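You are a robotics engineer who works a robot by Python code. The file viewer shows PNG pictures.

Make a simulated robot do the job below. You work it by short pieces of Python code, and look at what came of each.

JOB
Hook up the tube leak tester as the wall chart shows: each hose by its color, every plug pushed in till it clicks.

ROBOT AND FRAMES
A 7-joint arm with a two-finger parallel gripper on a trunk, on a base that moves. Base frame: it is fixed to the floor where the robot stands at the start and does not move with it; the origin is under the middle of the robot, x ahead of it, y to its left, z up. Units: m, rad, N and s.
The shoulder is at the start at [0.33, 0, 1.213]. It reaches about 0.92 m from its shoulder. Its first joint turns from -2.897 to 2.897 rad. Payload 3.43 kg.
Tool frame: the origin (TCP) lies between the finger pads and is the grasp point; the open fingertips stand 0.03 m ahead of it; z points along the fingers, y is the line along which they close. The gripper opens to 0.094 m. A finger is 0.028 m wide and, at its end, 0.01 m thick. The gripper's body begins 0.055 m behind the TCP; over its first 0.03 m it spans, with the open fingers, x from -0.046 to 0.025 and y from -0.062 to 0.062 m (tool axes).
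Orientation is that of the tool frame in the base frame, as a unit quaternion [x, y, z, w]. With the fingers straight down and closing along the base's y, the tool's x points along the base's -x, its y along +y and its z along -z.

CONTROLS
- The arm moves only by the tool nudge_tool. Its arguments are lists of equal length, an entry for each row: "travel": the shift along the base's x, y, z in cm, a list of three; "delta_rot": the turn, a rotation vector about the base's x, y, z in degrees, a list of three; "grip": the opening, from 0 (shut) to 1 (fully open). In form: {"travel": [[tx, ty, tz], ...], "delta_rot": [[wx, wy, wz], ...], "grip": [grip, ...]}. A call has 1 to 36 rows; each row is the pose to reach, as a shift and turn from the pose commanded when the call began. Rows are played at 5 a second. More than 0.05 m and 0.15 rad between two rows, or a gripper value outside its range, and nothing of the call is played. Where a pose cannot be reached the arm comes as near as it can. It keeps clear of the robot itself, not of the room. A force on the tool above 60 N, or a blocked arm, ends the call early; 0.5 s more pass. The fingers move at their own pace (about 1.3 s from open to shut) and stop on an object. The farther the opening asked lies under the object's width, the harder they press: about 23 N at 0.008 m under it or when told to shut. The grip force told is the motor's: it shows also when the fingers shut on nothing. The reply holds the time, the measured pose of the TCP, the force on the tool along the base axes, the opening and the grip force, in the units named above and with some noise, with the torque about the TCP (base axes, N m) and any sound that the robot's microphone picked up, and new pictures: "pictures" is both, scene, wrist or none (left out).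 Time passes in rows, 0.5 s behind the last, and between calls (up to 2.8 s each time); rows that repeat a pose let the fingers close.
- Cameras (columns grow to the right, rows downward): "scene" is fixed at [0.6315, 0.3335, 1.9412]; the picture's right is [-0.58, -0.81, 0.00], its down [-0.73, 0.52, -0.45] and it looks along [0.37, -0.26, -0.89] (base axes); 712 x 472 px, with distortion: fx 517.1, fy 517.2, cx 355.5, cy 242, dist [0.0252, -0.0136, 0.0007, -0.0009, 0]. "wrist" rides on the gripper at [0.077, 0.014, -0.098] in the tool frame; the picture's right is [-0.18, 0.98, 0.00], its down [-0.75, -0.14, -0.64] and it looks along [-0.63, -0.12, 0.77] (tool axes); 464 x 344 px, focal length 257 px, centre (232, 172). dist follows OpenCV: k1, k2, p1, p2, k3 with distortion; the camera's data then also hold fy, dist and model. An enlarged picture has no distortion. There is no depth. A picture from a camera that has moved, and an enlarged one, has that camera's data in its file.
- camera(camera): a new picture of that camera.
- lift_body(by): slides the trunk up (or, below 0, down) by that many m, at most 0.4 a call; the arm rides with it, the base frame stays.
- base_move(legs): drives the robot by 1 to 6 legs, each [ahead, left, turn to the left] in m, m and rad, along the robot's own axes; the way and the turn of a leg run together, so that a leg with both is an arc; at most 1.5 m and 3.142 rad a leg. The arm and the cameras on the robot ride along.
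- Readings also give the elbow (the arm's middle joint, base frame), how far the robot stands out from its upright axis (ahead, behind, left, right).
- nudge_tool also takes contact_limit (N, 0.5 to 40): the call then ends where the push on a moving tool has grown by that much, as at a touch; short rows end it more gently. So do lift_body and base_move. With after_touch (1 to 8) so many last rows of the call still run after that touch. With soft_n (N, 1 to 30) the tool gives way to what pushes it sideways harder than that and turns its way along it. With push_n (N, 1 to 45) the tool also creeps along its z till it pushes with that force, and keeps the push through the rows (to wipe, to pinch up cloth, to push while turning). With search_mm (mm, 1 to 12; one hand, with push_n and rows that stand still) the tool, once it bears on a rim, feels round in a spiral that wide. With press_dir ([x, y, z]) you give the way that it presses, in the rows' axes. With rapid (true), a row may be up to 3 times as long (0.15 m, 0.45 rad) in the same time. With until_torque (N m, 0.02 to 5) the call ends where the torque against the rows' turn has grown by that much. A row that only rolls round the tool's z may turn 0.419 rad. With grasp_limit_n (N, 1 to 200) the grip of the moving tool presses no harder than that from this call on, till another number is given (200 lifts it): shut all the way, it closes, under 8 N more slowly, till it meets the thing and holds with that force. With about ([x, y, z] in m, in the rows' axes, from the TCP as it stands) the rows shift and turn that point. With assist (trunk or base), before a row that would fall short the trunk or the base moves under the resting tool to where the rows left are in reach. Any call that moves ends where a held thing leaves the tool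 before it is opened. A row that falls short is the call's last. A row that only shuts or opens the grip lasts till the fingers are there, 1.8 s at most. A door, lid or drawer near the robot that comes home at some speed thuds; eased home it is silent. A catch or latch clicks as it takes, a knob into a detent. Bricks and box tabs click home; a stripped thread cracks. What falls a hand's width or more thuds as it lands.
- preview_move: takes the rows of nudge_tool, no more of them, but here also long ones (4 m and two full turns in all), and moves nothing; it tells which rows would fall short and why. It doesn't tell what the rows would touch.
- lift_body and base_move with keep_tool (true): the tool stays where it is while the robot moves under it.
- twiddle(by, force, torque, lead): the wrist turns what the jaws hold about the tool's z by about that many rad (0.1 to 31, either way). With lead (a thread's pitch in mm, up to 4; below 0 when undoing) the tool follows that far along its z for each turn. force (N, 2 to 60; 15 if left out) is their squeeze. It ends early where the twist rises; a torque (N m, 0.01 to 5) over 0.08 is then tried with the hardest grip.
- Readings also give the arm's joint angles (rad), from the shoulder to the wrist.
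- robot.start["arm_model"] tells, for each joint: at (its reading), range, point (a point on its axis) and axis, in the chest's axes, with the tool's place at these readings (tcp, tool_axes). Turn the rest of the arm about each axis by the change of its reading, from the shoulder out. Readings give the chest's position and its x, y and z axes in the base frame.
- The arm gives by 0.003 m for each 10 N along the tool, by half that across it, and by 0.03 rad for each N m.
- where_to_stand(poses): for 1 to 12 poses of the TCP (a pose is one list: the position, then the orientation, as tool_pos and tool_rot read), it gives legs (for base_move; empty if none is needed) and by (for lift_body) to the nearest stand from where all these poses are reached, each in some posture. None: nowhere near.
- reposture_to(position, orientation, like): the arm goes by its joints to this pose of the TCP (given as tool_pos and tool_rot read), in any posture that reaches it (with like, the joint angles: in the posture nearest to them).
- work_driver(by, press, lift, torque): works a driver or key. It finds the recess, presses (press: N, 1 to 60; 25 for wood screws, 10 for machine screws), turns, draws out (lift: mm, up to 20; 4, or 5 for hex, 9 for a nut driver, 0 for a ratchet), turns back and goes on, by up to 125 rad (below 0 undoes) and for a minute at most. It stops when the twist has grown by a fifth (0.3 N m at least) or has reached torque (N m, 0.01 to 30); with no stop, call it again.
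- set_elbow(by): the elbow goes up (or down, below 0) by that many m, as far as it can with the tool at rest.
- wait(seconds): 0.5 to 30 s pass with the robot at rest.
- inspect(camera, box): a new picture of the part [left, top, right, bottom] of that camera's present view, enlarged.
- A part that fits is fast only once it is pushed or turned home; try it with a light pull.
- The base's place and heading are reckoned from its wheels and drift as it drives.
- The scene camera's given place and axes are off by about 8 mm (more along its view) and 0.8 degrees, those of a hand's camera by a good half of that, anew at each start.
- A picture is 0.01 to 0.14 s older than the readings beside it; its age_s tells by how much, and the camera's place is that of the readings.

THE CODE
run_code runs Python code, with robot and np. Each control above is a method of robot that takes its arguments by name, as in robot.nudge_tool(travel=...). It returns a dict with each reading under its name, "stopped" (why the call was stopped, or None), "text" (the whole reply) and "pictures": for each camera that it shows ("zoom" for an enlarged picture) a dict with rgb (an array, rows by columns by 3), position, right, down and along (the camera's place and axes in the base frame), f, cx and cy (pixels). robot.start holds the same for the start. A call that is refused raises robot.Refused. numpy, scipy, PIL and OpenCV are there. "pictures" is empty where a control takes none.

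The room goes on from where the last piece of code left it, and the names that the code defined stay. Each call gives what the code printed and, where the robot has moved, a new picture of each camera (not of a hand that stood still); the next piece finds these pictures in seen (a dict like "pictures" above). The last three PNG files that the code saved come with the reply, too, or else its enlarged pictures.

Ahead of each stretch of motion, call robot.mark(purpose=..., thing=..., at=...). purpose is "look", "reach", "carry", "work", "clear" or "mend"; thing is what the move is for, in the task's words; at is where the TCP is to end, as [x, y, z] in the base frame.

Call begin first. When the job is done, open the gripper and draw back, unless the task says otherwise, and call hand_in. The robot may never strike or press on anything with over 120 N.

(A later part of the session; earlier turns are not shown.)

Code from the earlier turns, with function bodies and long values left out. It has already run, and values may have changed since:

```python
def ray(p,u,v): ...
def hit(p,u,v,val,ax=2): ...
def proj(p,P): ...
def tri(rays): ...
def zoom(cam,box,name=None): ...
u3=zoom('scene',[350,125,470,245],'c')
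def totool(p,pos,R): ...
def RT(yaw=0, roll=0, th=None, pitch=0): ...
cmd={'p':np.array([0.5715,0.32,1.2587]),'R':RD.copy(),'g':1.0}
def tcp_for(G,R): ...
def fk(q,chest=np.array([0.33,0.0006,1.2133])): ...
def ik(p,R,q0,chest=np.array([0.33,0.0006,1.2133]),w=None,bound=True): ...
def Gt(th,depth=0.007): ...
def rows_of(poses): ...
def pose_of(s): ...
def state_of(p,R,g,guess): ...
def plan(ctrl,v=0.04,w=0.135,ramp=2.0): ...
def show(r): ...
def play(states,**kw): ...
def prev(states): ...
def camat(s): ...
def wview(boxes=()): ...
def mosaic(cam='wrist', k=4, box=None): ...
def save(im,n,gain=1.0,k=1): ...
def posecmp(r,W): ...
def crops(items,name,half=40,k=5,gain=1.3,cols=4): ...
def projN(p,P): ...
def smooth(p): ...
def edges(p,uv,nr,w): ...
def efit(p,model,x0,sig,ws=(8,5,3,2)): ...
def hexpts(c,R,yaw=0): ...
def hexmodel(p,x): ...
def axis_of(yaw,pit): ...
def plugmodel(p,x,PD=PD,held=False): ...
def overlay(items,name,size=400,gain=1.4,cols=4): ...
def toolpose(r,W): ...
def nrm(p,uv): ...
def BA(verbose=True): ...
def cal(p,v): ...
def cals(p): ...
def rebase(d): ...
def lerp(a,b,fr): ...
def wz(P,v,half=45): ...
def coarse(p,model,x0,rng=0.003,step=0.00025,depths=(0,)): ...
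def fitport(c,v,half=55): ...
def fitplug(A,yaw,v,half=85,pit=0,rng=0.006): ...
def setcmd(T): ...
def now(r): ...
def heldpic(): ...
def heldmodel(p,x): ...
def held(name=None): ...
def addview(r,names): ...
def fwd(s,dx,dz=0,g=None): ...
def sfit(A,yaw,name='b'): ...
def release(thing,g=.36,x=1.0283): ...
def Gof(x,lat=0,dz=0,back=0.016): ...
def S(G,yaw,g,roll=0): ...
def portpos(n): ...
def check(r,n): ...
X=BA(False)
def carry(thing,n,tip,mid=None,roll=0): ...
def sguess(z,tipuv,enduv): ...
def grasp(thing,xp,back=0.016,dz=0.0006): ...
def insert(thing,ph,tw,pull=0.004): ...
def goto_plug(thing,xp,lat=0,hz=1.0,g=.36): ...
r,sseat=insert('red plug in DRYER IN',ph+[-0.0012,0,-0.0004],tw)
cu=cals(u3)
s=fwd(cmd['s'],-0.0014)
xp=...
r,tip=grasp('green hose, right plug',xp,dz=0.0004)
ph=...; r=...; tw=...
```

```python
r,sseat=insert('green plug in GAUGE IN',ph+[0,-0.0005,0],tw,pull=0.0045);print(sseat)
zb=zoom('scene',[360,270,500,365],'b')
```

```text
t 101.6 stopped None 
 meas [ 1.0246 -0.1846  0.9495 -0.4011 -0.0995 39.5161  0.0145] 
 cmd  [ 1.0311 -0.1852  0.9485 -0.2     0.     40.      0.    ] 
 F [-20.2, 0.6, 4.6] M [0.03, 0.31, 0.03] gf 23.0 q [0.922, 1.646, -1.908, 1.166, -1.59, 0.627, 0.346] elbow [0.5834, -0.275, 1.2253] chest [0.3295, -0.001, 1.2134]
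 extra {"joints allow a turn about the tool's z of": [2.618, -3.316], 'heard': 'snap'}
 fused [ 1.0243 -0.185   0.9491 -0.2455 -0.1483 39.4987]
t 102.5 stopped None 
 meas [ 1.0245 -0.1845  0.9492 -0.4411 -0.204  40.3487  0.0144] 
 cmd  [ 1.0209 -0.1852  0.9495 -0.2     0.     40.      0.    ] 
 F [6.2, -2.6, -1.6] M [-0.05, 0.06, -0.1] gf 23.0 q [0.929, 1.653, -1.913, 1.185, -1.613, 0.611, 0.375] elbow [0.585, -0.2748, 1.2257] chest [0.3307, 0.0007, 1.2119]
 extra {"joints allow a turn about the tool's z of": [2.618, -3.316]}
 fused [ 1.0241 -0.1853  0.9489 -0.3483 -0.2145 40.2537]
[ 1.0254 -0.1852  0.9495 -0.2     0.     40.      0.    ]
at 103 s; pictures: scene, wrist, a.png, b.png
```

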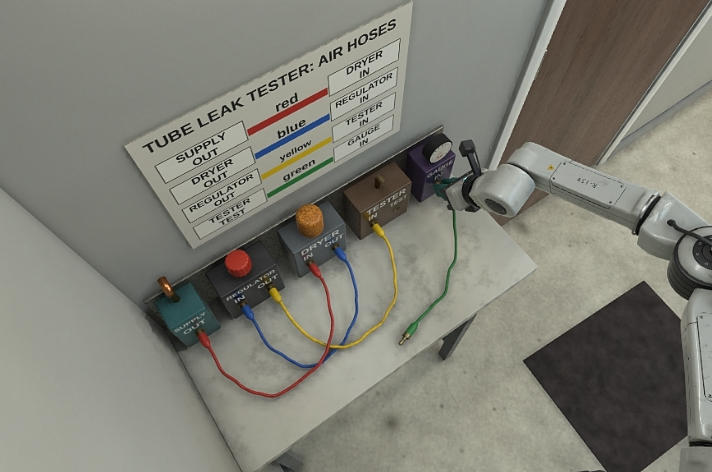

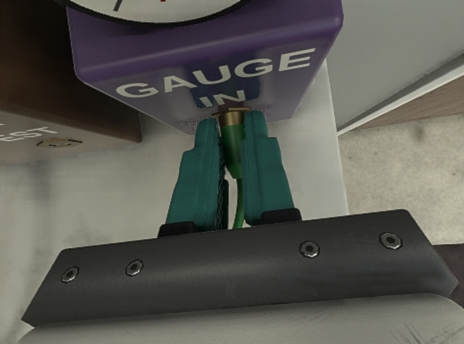

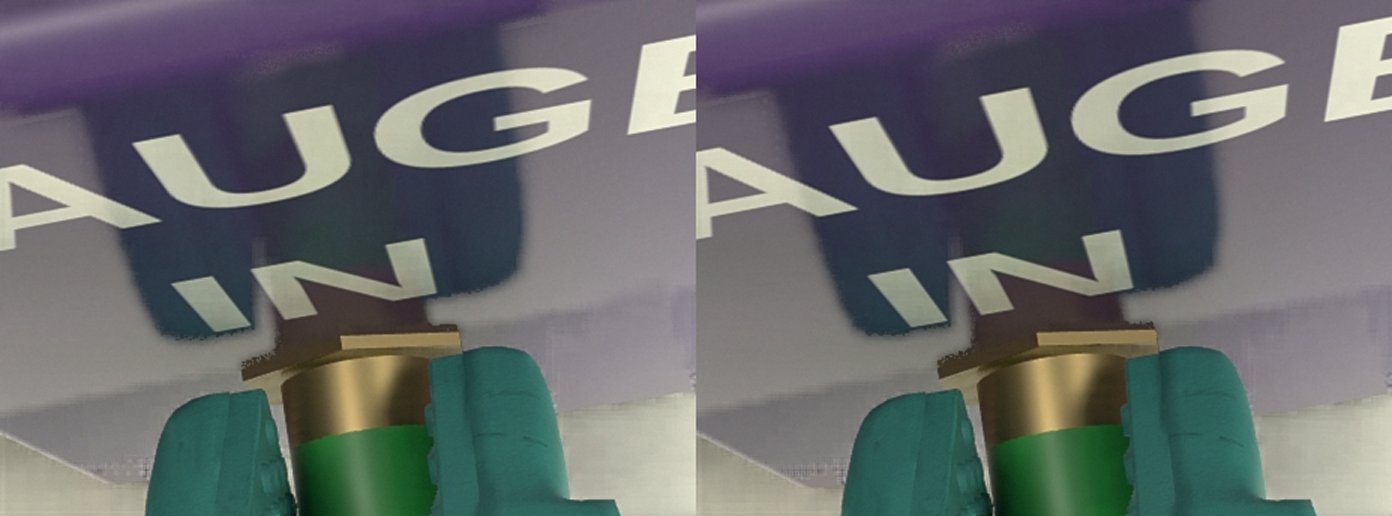

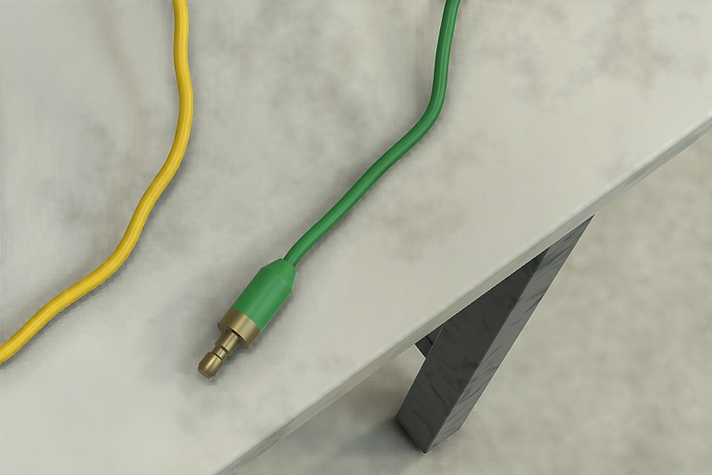

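```python
xs=sguess(zb,(205,373),(289,263))
c=cmd['s'].copy();w1=c.copy();w1[:3]-=0.05*cmd['R'][:,2];w3=S(Gof(xs,0,0.075),xs[3],.36);w2=(w1+w3)/2;w2[2]=1.0
pl=plan([w1,w2,w3,S(Gof(xs),xs[3],.36)]);q=r['joint angles']
for s in pl:
    q,e=ik(*pose_of(s)[:2],q)
P,_=fk(q);print(q,P[3],P[4],P[5])
t=robot.preview_move(**rows_of([pose_of(s) for s in pl]))['text'];print(t)
if 'every row' in t and P[3][2]>1.02:
    r=release('green hose, right plug',x=1.024)
    r,T,xp=goto_plug('green hose, left plug',xs)
```

```text
scene plug [  0.8166   0.0722   0.9075 106.0157  -0.    ] 0.22 0.99
[ 0.8986  1.305  -1.6958  1.3865 -1.1053  1.2857 -1.4908] [ 0.581  -0.2555  1.1117] [ 0.6878 -0.2358  1.0853] [ 0.8602 -0.0792  1.0895]
every row is in reach
t 103.8 stopped None 
 meas [ 1.0247 -0.1847  0.9495 -0.4411 -0.204  40.3487  0.0331] 
 cmd  [ 1.024  -0.1852  0.9495 -0.2     0.     40.      0.36  ] 
 F [0.0, -0.6, 0.0] M [-0.03, 0.0, -0.03] gf 0.1 q [0.929, 1.651, -1.913, 1.182, -1.611, 0.611, 0.37] elbow [0.585, -0.2748, 1.2257] chest [0.3308, 0.0009, 1.2121]
 extra {"joints allow a turn about the tool's z of": [2.618, -3.316]}
t 107.7 stopped None 
 meas [  0.822    0.0574   0.9361 106.0521  -0.1679  40.2643   0.0331] 
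 cmd  [  0.821    0.0568   0.9375 106.0157   0.      40.       0.36  ] 
 F [-0.2, 0.2, 0.1] M [0.02, 0.0, 0.0] gf 0.0 q [0.902, 1.344, -1.669, 1.415, -1.077, 1.306, -1.457] elbow [0.5825, -0.2596, 1.1256] chest [0.3307, 0.001, 1.2121]
 extra {"joints allow a turn about the tool's z of": [5.061, -1.571]}
 fused [  0.8213   0.0581   0.9358 106.1796  -0.1233  40.3085]
 free fit [0.8156 0.0741 0.903 ]
 plug [  0.8161   0.0735   0.9075 106.0034   0.0001] 0.24 1.0
at 108 s; pictures: scene, wrist, c.png, a.png
```

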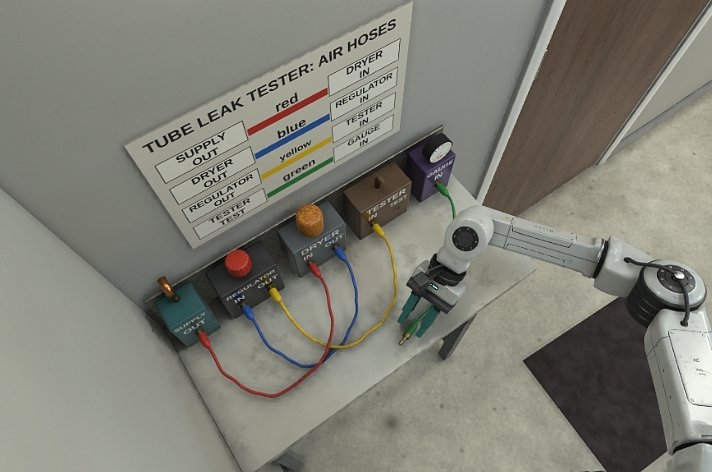

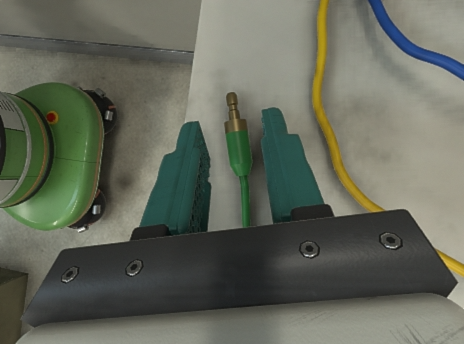

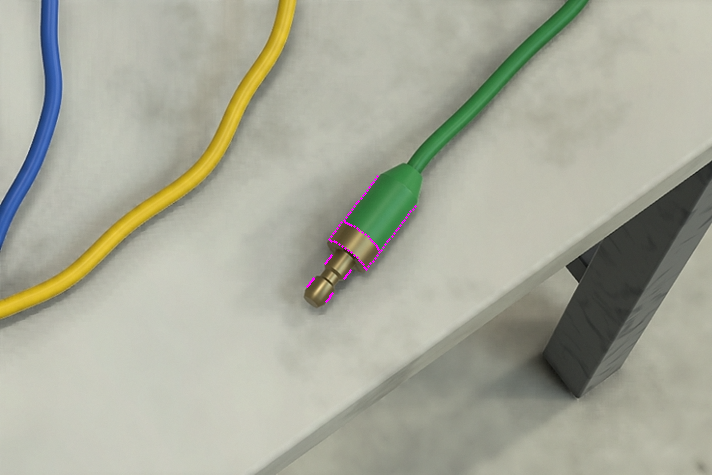

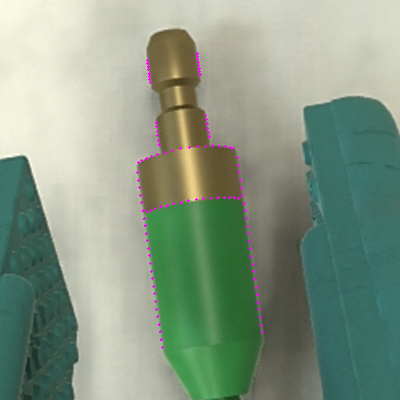

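```python
r,tip=grasp('green hose, left plug',xp,dz=0.0006)
if 0.013<r['gripper_width']<0.016 and 0.0415<tip[0]<0.047:
    r,T,ph,tw,pp=carry('green hose, left plug to TESTER TEST','test',tip,mid=[S([0.826,0.048,0.955],102,0),S([0.89,-0.04,0.975],55,0),S([0.97,-0.0752,0.9494],4,0)])
```

```text
t 108.9 stopped None 
 meas [  0.8199   0.0585   0.9074 105.8392  -0.0163  40.3343   0.0338] 
 cmd  [  0.8205   0.0581   0.9081 106.0034   0.      40.       0.36  ] 
 F [-2.3, -0.2, 4.9] M [0.04, 0.07, -0.02] gf 0.8 q [0.901, 1.302, -1.695, 1.391, -1.103, 1.283, -1.487] elbow [0.5793, -0.2551, 1.1104] chest [0.3306, 0.001, 1.2122]
 extra {"joints allow a turn about the tool's z of": [5.061, -1.571]}
 fused [  0.8196   0.0589   0.9071 105.9028  -0.0166  40.2653]
 plug [  0.8156   0.0728   0.9075 105.8826   0.0001] 1.0 corr mm [ 0.4493 -1.5471  0.3853]
t 109.8 stopped None 
 meas [  0.8217   0.057    0.9084 105.9489   0.017   40.444    0.015 ] 
 cmd  [  0.8209   0.0569   0.9084 106.0034   0.      40.       0.    ] 
 F [0.1, -0.3, 1.5] M [0.05, 0.02, 0.0] gf 22.0 q [0.901, 1.302, -1.693, 1.388, -1.101, 1.286, -1.492] elbow [0.5795, -0.2555, 1.1101] chest [0.3307, 0.0009, 1.2121]
 extra {'mean force': [-0.61, 0.21, 2.0], "joints allow a turn about the tool's z of": [5.061, -1.571]}
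 fused [  0.8214   0.0575   0.9083 105.9329  -0.1252  40.4358]
 held A [16.4194  0.0913 -0.0981] yaw,pitch [ 0.3141 -0.2359] tip [44.5343  0.2455 -0.2139] fit 0.25 1.0
t 113.4 stopped None 
 meas [ 0.9961 -0.0766  0.9485 -0.2152  0.0788 40.2402  0.015 ] 
 cmd  [ 0.995  -0.0752  0.9494 -0.2     0.     40.      0.    ] 
 F [0.1, 0.2, -0.1] M [0.01, 0.03, 0.01] gf 22.9 q [0.843, 1.71, -1.897, 1.445, -1.923, 0.719, 0.864] elbow [0.6035, -0.2499, 1.2553] chest [0.3304, 0.0001, 1.2131]
 extra {"joints allow a turn about the tool's z of": [2.967, -4.014]}
 fused [ 0.9958 -0.0746  0.9489 -0.0436  0.1153 40.1947]
 held A [16.3301  0.1257 -0.1181] yaw,pitch [ 0.3364 -0.3294] tip [44.4448  0.2907 -0.2798] fit 0.24 1.0
 port [ 1.0476 -0.0747  0.9484] 0.25 1.0  on z: [ 1.0472 -0.0747  0.9494]  BA [ 1.0475 -0.0752  0.9494] 
 tip [ 1.0402 -0.0743  0.9488] port-tip mm [ 6.9615 -0.4375  0.6409] axis [ 1.      0.0051 -0.0023]
at 114 s; pictures: scene, wrist, a.png
```

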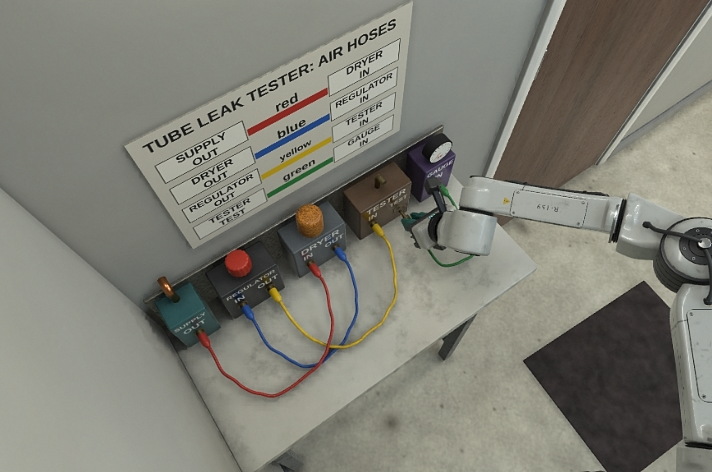

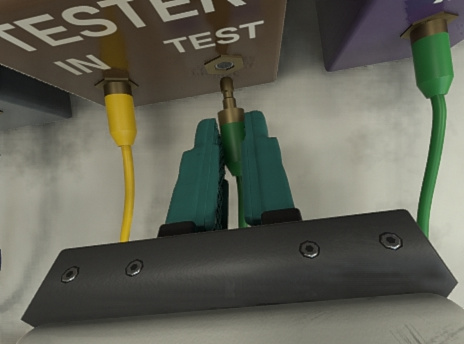

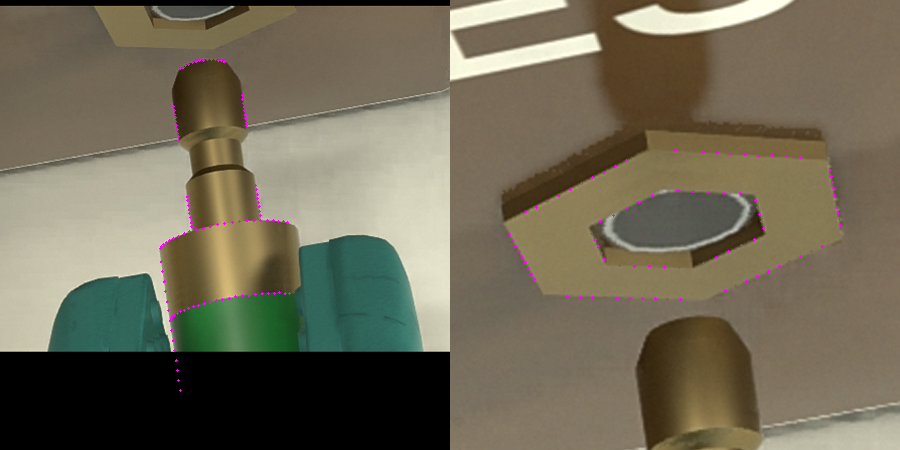

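```python
r,sseat=insert('green plug in TESTER TEST',ph+[0.0005,0,-0.0003],tw,pull=0.0042);print(sseat)
```

```text
t 116.5 stopped None 
 meas [ 1.0234 -0.0755  0.9488 -0.2545 -0.0304 39.5159  0.0146] 
 cmd  [ 1.0298 -0.0757  0.9488 -0.2     0.     40.      0.    ] 
 F [-17.3, 0.8, 2.9] M [0.03, 0.39, -0.05] gf 23.3 q [0.784, 1.676, -1.885, 1.3, -1.838, 0.723, 0.735] elbow [0.615, -0.2339, 1.2435] chest [0.33, -0.0009, 1.2131]
 extra {"joints allow a turn about the tool's z of": [2.967, -3.665], 'heard': 'snap'}
 fused [ 1.0232 -0.0758  0.9488 -0.2332 -0.11   39.3256]
t 117.3 stopped None 
 meas [ 1.0234 -0.0756  0.9489 -0.1472 -0.0679 40.4951  0.0146] 
 cmd  [ 1.0199 -0.0757  0.9497 -0.2     0.     40.      0.    ] 
 F [9.2, 0.5, -1.8] M [0.04, -0.16, -0.04] gf 22.8 q [0.792, 1.681, -1.887, 1.323, -1.871, 0.709, 0.768] elbow [0.6154, -0.2379, 1.2406] chest [0.3298, 0.0008, 1.2122]
 extra {"joints allow a turn about the tool's z of": [2.967, -3.84]}
 fused [ 1.0235 -0.0749  0.9492 -0.0625 -0.1401 40.5242]
[ 1.0241 -0.0757  0.9497 -0.2     0.     40.      0.    ]
at 117 s; pictures: scene, wrist, a.png
```

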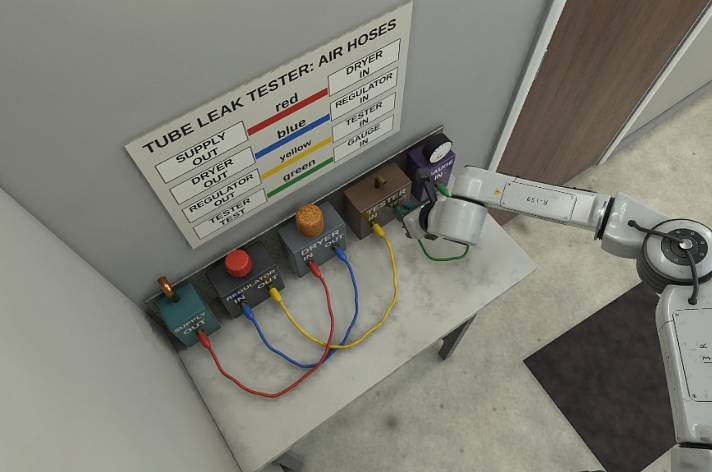

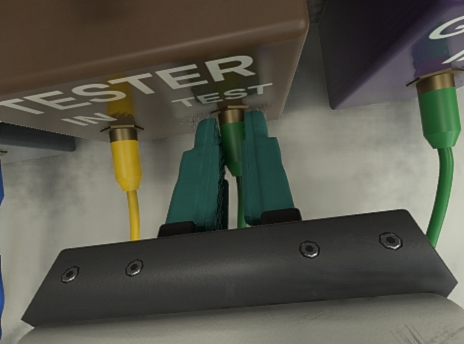

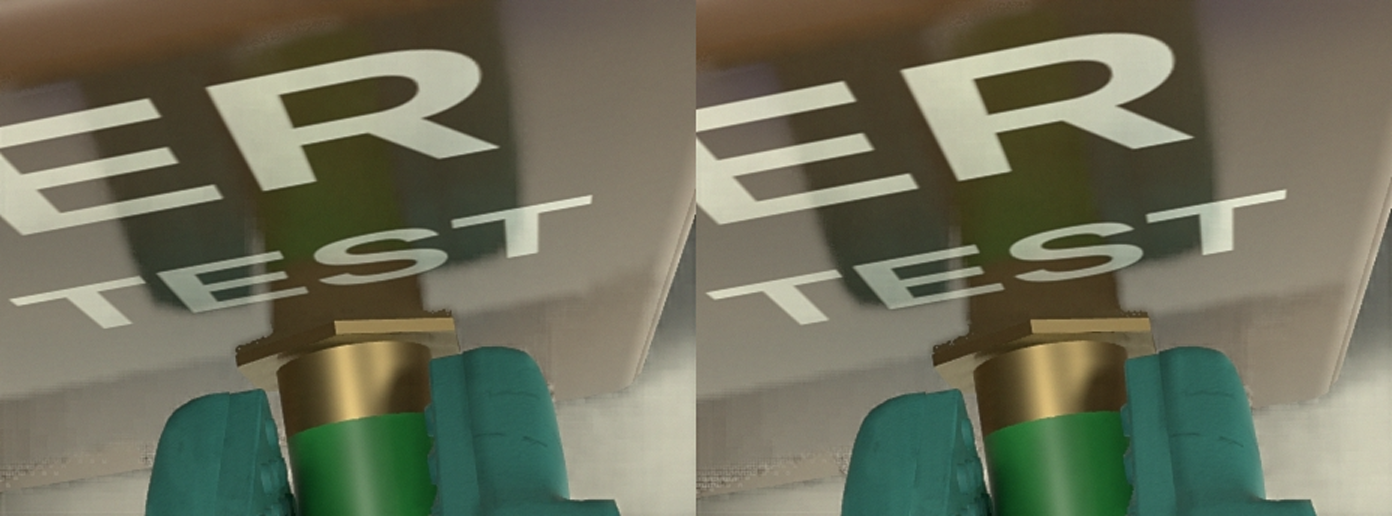

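```python
r=release('green hose, left plug',x=1.0235)
c=cmd['s'].copy();e=c.copy();e[:3]-=0.19*cmd['R'][:,2];e[6]=1.0
robot.mark(purpose='clear',thing='hand away from the hoses',at=pose_of(e)[0].tolist())
r=play(plan([e]))
z1=zoom('scene',[165,255,315,365],'a');z2=zoom('scene',[280,195,430,300],'b');z3=zoom('scene',[345,140,495,275],'c')
```

```text
t 118.2 stopped None 
 meas [ 1.0225 -0.0764  0.9489 -0.176   0.1863 40.1324  0.0333] 
 cmd  [ 1.0235 -0.0757  0.9497 -0.2     0.     40.      0.36  ] 
 F [0.2, 0.5, 0.4] M [0.02, -0.04, 0.02] gf 0.2 q [0.792, 1.676, -1.885, 1.314, -1.857, 0.71, 0.752] elbow [0.6151, -0.235, 1.2414] chest [0.3304, -0.0003, 1.2131]
 extra {"joints allow a turn about the tool's z of": [2.967, -3.84]}
t 120.0 stopped None 
 meas [ 0.9009 -0.0754  1.0929 -0.577   0.0913 40.602   0.0941] 
 cmd  [ 0.9014 -0.0752  1.0953 -0.2     0.     40.      1.    ] 
 F [0.4, -0.2, -0.3] M [-0.02, 0.02, -0.01] gf 0.1 q [1.107, 1.892, -1.597, 1.82, -1.801, 0.963, 0.901] elbow [0.5225, -0.2973, 1.3283] chest [0.3304, -0.0002, 1.2136]
 extra {"joints allow a turn about the tool's z of": [2.793, -2.967]}
at 120 s; pictures: scene, wrist, a.png, b.png, c.png
```

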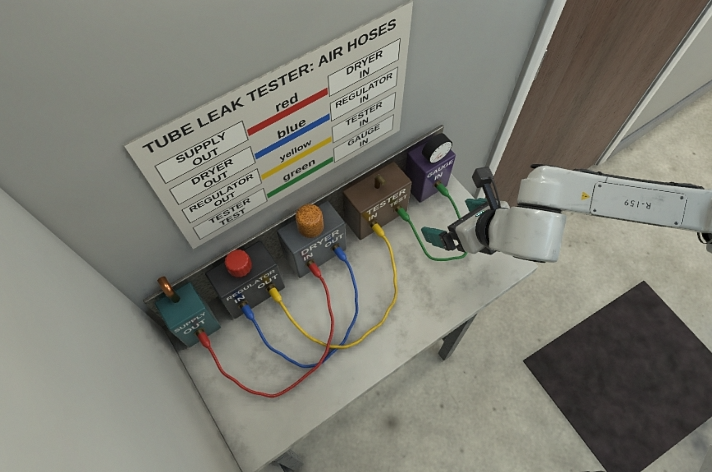

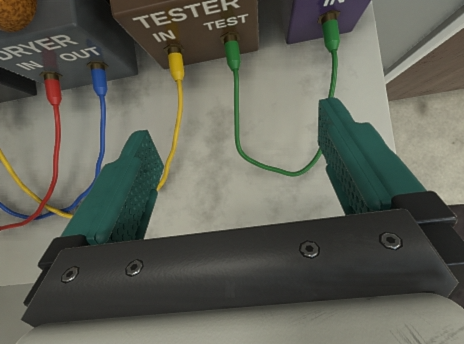

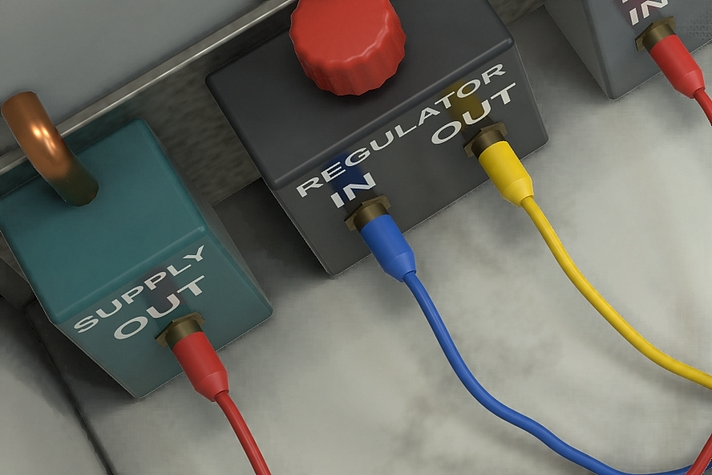

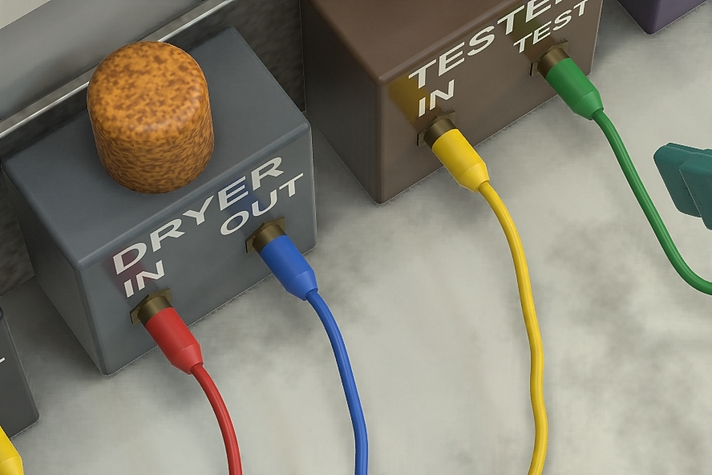

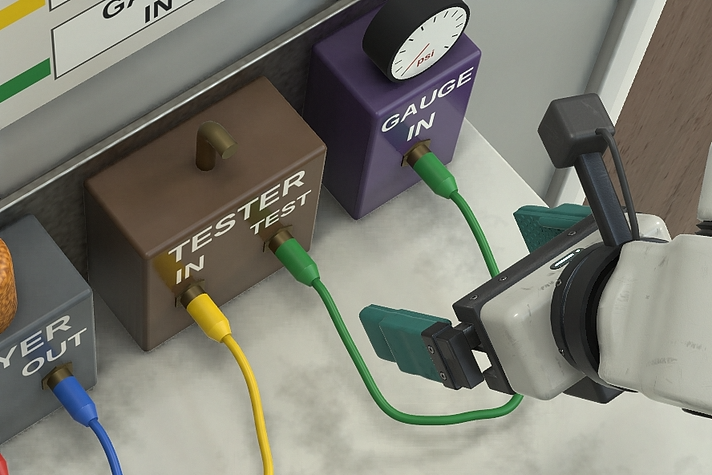

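Request:
hand_in()

```text
Handed in.
```

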